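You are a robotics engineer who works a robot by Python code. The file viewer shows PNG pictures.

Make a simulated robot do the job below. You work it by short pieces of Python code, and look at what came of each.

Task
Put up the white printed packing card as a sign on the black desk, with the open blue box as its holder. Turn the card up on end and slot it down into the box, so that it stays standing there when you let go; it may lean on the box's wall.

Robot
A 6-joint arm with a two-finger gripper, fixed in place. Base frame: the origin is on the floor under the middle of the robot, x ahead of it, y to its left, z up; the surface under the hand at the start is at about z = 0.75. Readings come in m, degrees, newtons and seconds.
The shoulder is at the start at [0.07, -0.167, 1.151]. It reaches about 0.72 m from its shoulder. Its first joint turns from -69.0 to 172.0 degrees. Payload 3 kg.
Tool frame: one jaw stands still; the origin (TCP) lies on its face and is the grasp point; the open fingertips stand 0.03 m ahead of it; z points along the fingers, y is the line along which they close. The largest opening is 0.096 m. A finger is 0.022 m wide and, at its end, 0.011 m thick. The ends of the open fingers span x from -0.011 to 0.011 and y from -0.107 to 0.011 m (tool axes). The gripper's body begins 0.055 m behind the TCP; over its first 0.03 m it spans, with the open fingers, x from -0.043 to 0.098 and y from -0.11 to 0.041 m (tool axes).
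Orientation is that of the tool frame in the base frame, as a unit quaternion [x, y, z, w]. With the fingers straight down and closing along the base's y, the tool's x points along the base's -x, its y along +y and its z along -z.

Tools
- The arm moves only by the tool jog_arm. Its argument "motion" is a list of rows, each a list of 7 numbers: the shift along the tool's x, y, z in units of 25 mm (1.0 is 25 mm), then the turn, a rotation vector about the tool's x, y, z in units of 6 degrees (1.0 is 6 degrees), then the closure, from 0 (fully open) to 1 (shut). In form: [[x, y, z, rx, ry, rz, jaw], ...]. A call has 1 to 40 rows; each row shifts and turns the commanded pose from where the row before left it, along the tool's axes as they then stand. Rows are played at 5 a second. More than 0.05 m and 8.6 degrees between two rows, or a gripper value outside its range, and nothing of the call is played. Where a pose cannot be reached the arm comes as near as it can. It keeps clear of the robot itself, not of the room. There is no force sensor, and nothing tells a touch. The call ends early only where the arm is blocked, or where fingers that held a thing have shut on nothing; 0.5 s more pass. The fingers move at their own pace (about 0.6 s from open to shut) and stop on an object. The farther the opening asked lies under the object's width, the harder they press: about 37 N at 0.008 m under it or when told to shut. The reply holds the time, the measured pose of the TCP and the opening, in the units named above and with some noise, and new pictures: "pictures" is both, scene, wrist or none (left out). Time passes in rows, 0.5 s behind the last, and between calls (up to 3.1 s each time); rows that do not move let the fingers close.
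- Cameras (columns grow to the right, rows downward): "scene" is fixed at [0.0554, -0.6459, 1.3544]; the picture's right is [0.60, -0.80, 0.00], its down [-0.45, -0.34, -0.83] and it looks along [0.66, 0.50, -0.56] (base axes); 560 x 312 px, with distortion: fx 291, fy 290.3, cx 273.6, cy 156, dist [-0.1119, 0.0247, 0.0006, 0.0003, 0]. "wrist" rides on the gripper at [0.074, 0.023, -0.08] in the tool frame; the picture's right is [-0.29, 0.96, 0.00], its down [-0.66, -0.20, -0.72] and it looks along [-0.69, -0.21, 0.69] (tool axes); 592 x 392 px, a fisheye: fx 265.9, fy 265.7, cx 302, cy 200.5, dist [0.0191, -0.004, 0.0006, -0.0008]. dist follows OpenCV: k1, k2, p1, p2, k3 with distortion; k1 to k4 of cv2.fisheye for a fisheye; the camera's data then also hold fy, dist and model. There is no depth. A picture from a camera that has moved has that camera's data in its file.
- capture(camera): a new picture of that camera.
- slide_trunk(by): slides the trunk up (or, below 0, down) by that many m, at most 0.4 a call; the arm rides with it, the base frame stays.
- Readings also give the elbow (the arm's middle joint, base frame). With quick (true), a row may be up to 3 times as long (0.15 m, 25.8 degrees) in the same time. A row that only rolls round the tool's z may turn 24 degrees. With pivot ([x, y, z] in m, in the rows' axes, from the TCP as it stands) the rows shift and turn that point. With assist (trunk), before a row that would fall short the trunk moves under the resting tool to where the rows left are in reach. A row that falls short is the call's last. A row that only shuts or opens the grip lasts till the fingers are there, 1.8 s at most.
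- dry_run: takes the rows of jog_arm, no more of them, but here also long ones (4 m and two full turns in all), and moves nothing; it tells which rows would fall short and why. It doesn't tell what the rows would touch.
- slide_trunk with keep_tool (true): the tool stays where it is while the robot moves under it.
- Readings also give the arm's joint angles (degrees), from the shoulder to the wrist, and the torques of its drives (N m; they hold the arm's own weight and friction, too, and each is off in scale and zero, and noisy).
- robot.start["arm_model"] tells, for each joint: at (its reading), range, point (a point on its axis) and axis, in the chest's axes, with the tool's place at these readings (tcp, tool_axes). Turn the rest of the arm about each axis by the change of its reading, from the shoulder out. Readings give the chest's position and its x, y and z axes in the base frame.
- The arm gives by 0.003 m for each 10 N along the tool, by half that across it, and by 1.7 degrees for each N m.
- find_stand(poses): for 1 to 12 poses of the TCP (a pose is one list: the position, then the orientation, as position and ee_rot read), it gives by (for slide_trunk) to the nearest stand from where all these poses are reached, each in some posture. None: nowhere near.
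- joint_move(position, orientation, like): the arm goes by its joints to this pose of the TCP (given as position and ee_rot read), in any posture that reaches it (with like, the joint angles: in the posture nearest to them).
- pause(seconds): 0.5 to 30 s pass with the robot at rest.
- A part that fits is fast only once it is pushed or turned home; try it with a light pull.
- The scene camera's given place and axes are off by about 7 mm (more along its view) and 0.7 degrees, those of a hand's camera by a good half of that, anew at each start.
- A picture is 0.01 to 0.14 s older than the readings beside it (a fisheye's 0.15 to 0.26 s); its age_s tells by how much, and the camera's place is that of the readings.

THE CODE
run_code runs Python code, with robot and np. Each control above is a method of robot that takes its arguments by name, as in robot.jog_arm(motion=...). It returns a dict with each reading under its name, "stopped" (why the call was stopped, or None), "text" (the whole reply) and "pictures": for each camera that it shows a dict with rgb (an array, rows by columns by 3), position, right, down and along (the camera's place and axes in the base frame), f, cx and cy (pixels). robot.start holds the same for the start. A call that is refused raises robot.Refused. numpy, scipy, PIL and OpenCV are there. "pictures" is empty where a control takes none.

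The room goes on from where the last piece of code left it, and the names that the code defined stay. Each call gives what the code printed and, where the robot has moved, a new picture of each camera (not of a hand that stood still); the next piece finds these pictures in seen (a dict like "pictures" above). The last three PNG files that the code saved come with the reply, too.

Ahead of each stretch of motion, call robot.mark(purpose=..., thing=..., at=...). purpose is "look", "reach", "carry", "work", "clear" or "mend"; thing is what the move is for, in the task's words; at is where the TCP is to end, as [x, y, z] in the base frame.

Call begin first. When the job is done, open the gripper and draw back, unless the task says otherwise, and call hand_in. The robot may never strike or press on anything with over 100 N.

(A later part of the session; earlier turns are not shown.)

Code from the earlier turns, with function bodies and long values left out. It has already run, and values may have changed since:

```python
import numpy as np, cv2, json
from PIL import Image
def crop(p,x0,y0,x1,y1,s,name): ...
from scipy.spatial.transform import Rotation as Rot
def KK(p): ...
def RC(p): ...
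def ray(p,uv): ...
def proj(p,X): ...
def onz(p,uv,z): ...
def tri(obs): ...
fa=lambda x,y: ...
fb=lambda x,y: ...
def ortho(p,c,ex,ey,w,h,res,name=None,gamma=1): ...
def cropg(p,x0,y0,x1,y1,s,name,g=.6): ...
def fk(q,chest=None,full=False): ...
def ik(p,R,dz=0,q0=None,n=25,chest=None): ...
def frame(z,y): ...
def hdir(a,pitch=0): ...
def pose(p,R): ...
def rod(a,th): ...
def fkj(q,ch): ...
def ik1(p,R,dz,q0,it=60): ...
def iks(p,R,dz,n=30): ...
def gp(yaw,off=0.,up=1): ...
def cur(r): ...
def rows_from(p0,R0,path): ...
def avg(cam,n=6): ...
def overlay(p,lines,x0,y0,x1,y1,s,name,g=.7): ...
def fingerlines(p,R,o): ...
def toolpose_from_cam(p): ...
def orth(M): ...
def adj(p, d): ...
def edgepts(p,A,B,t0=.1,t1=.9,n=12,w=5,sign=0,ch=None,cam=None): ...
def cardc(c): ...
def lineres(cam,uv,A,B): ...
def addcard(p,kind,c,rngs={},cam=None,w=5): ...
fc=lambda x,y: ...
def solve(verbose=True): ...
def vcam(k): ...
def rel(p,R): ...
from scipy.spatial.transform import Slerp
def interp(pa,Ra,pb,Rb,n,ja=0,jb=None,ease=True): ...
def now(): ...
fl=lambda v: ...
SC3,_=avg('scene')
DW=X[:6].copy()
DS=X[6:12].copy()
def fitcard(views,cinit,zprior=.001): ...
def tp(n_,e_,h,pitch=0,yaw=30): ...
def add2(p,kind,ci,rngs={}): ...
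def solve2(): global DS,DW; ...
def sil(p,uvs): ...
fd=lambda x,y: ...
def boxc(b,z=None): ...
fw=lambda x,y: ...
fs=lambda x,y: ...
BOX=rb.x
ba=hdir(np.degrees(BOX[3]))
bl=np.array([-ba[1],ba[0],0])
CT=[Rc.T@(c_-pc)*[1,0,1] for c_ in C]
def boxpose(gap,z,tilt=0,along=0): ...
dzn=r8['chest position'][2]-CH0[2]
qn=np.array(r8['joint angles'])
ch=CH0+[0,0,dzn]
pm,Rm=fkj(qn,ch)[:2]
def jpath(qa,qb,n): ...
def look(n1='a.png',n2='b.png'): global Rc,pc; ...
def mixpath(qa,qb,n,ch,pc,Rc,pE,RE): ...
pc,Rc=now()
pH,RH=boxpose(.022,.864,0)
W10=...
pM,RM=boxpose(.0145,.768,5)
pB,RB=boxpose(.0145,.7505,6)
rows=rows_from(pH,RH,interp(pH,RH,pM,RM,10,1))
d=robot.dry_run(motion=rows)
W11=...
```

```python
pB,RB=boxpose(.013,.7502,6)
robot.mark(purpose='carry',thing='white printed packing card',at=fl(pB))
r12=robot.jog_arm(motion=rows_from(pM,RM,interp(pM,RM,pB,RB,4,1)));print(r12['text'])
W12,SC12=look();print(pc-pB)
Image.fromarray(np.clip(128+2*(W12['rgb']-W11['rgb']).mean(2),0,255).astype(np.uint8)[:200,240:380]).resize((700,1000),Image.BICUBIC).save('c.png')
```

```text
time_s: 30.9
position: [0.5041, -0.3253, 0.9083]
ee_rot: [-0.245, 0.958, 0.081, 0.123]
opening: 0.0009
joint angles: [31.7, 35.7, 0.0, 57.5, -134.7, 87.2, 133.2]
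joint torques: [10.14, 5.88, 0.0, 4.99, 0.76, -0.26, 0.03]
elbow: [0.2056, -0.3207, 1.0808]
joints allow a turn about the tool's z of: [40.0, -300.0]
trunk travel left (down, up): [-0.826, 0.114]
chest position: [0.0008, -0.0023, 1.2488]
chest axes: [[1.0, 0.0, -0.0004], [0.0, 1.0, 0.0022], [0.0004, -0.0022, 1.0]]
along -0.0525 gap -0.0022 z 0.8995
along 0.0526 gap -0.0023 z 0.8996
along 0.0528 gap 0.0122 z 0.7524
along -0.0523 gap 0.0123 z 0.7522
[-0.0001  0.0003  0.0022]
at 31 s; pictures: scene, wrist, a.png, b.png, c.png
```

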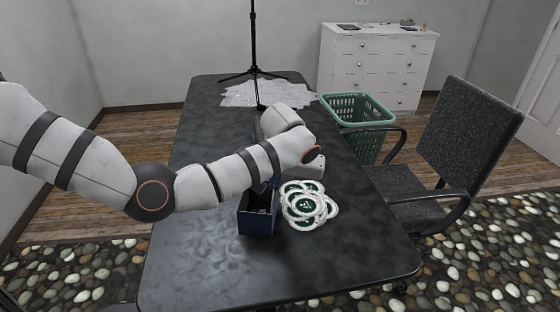

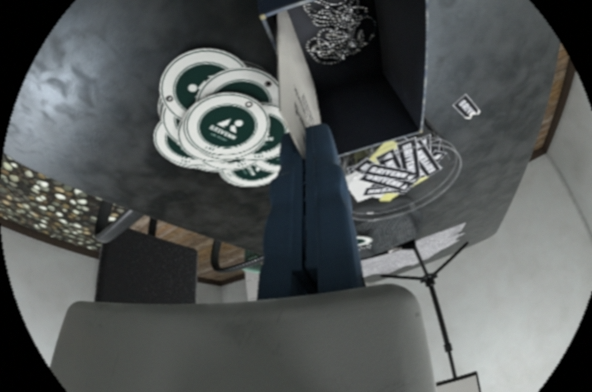

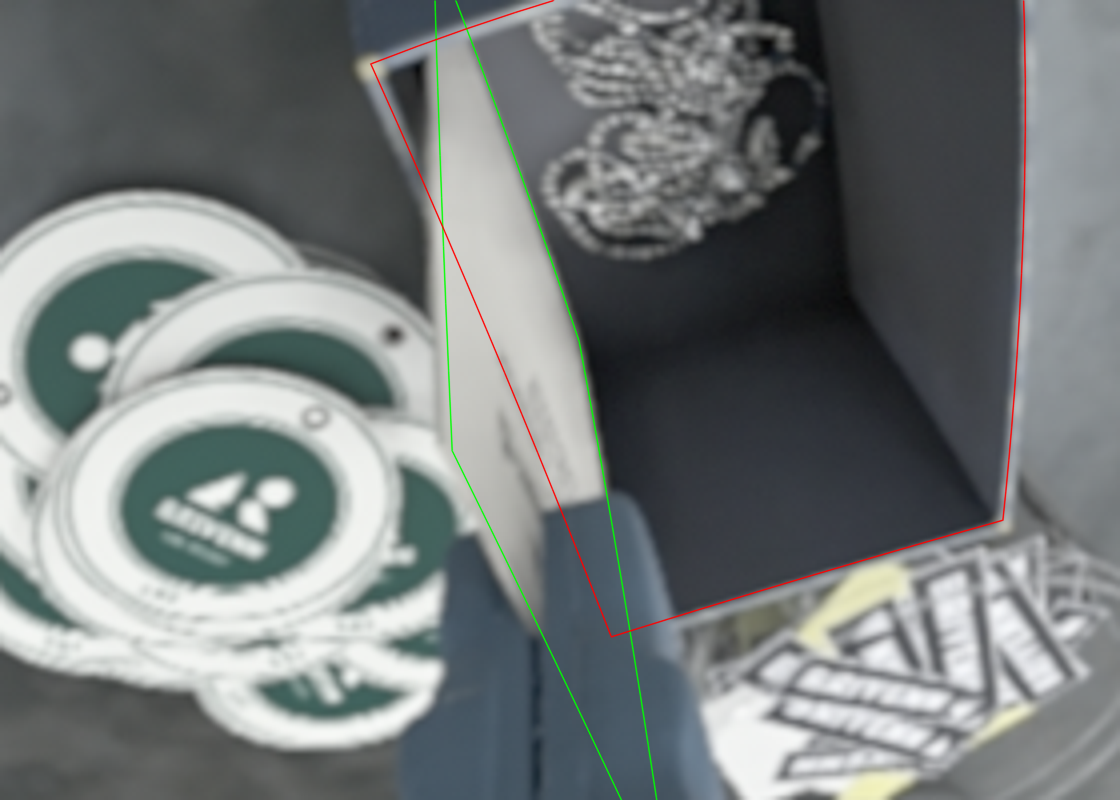

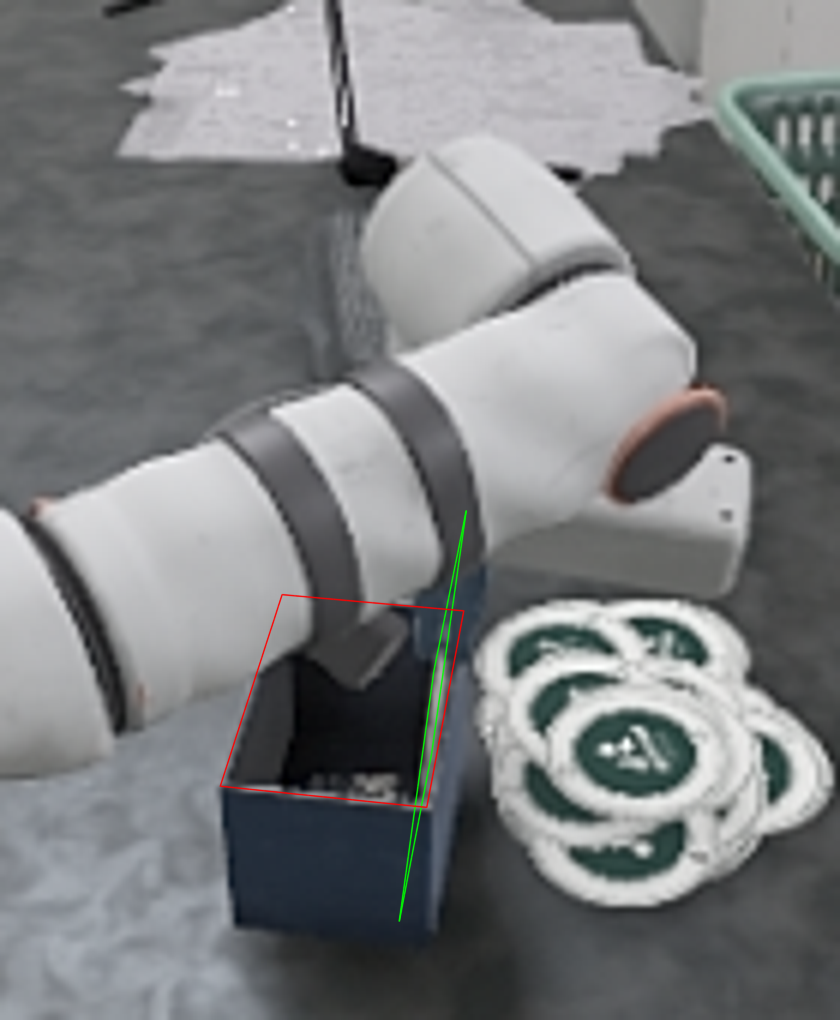

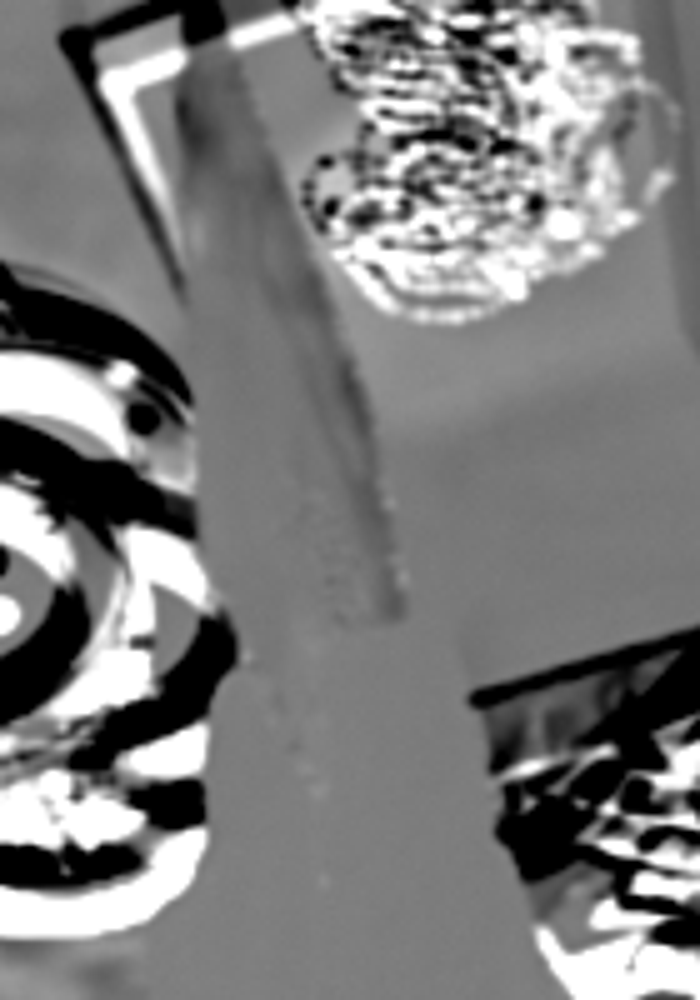

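```python
pE=pB+[0,0,.10]+bl*.022
robot.mark(purpose='clear',thing='white printed packing card',at=fl(pE))
p1_=pB+RB[:,1]*.003
path=[(pB,RB,.85),(pB,RB,.7),(pB,RB,.55),(p1_,RB,.4)]+interp(p1_,RB,pE,RB,7,.3,0)
rows=rows_from(pB,RB,path);d=robot.dry_run(motion=rows);print(d['text'])
if 'fall short' not in d['text']:
    r13=robot.jog_arm(motion=rows);print(r13['text'])
    W13,_=avg('wrist');SC13,_=avg('scene');B=boxc(BOX)
    pf,Rf=boxpose(.012,.750,7.5);Cn=[pf+Rf@c_ for c_ in CT];Ls=[(Cn+[Cn[0]],(0,255,0)),(B+[B[0]],(255,0,0))]
    overlay(adj(W13,DW),Ls,170,0,450,200,4,'a.png',.6);overlay(adj(SC13,DS),Ls,200,110,340,250,7,'b.png',.7)
```

```text
every row is in reach
time_s: 34.5
position: [0.4937, -0.3051, 1.0078]
ee_rot: [-0.243, 0.959, 0.082, 0.123]
opening: 0.0961
joint angles: [34.5, 40.3, 0.0, 74.4, -130.1, 102.6, 145.1]
joint torques: [11.19, 5.27, -0.04, 4.34, 0.75, -0.35, -0.05]
elbow: [0.2082, -0.3381, 1.0995]
joints allow a turn about the tool's z of: [20.0, -310.0]
trunk travel left (down, up): [-0.826, 0.114]
chest position: [0.0013, -0.0024, 1.2488]
chest axes: [[1.0, 0.0, -0.0009], [0.0, 1.0, 0.0023], [0.0009, -0.0023, 1.0]]
at 34 s; pictures: scene, wrist, a.png, b.png
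```

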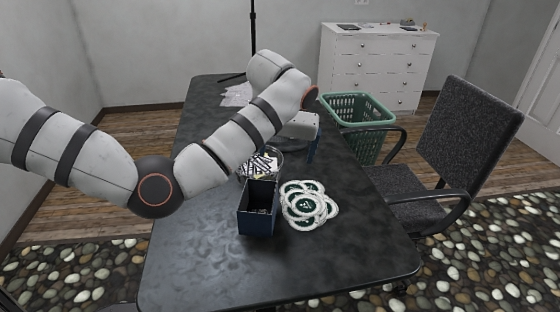

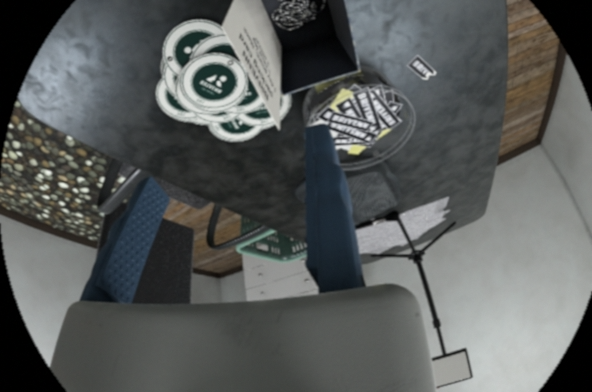

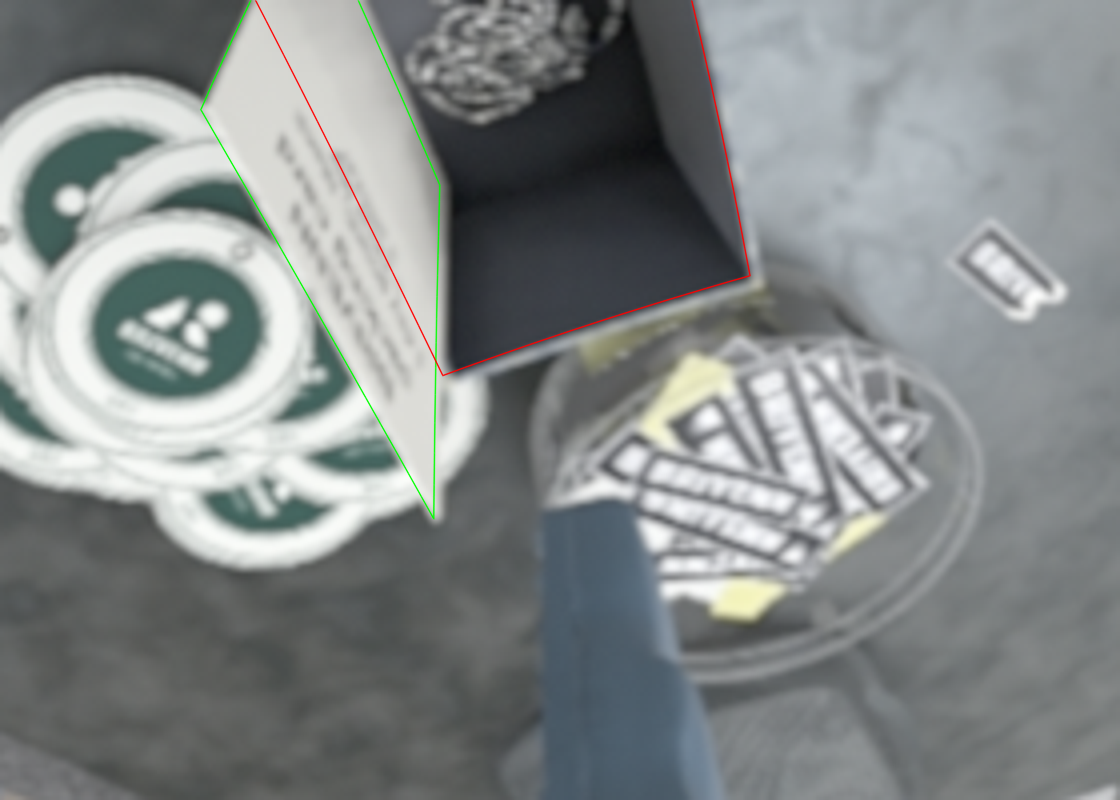

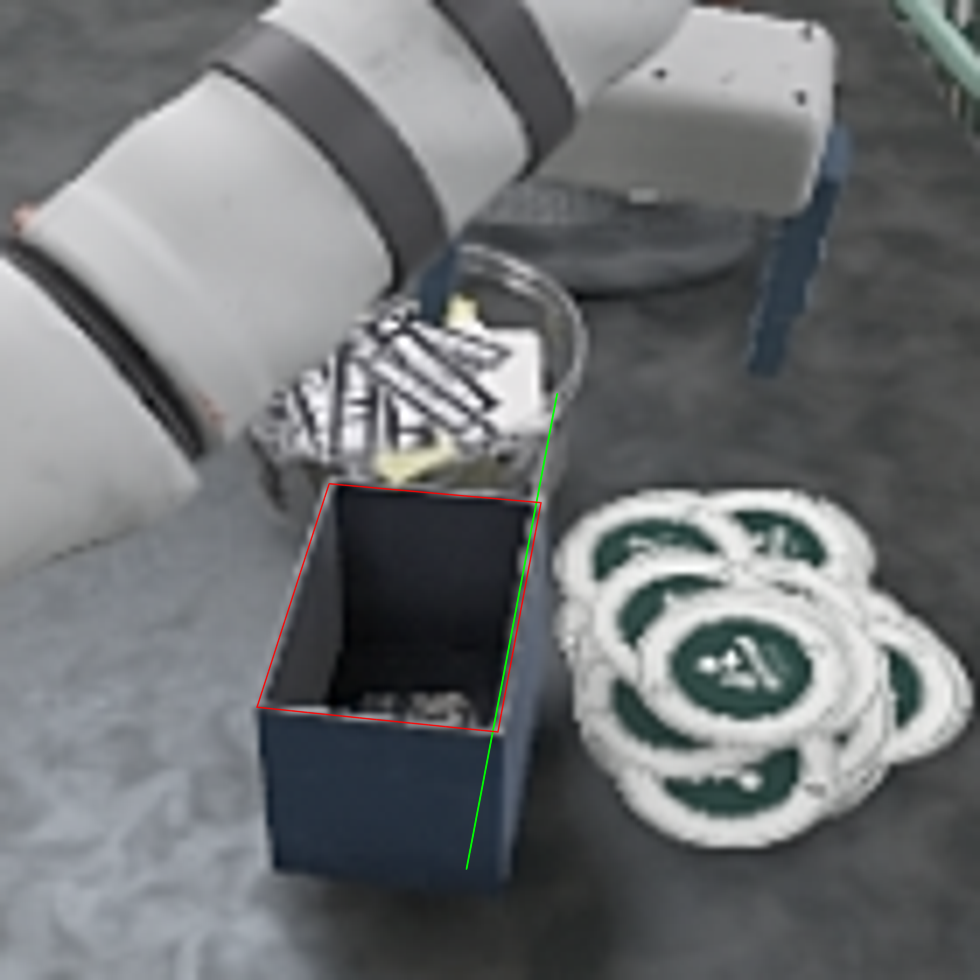

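```python
robot.pause(seconds=2)
W14,_=avg('wrist');SC14,_=avg('scene')
print(np.abs(W14['rgb']-W13['rgb'])[0:135,215:295].mean())
overlay(adj(W14,DW),Ls,170,0,450,200,4,'a.png',.6)
Image.fromarray(np.clip(np.abs(SC14['rgb']-SC3['rgb']).mean(2)*3,0,255).astype(np.uint8)).resize((1120,624)).save('b.png')
```

```text
7.179645061728395
at 36 s; pictures: scene, wrist, a.png, b.png
```

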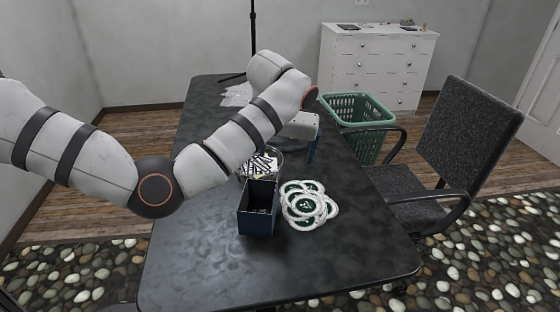

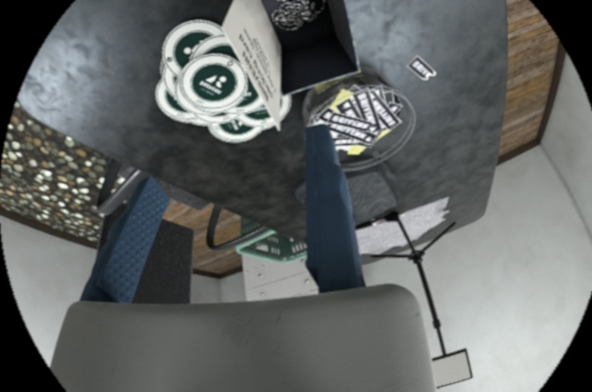

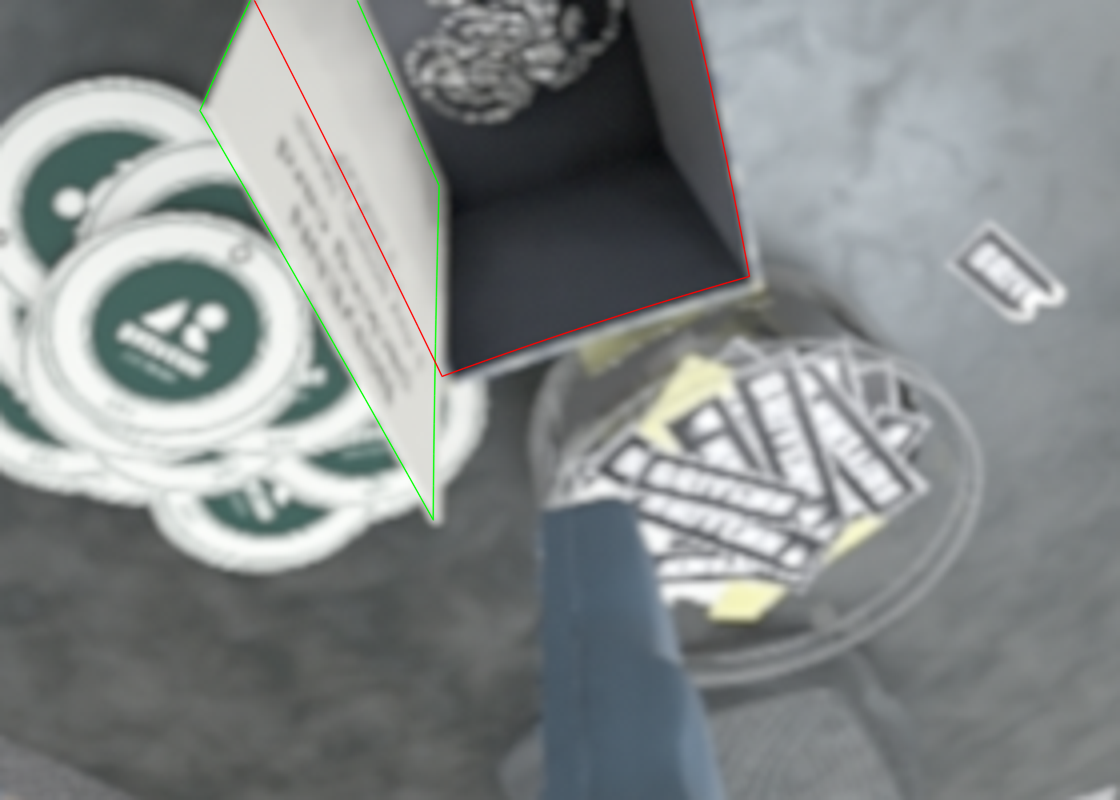

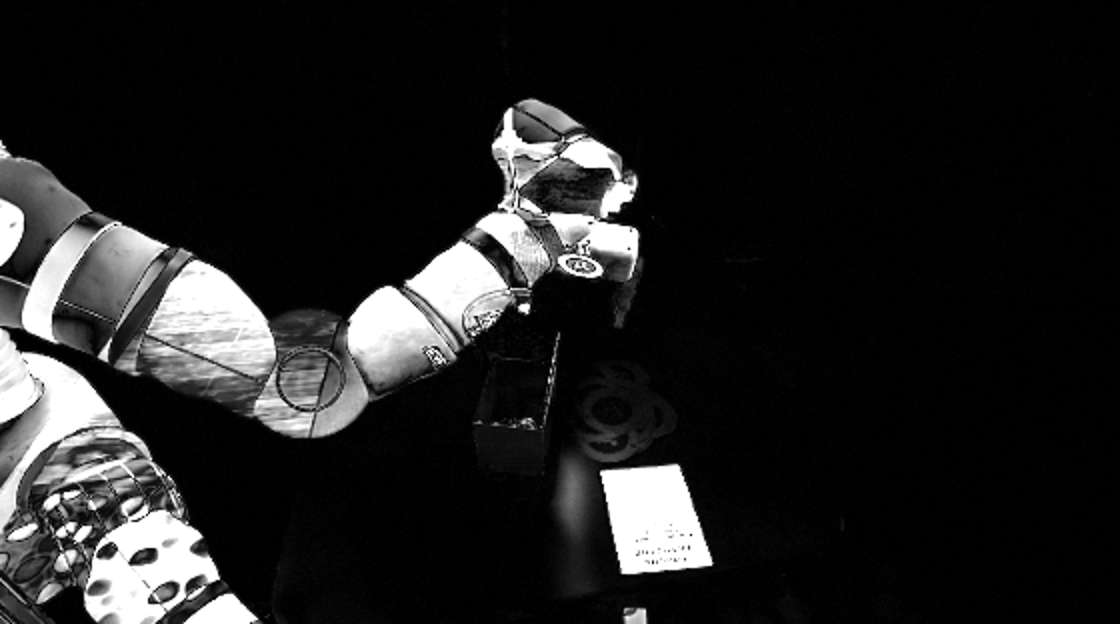

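Request:
hand_in()

```text
Handed in.
```

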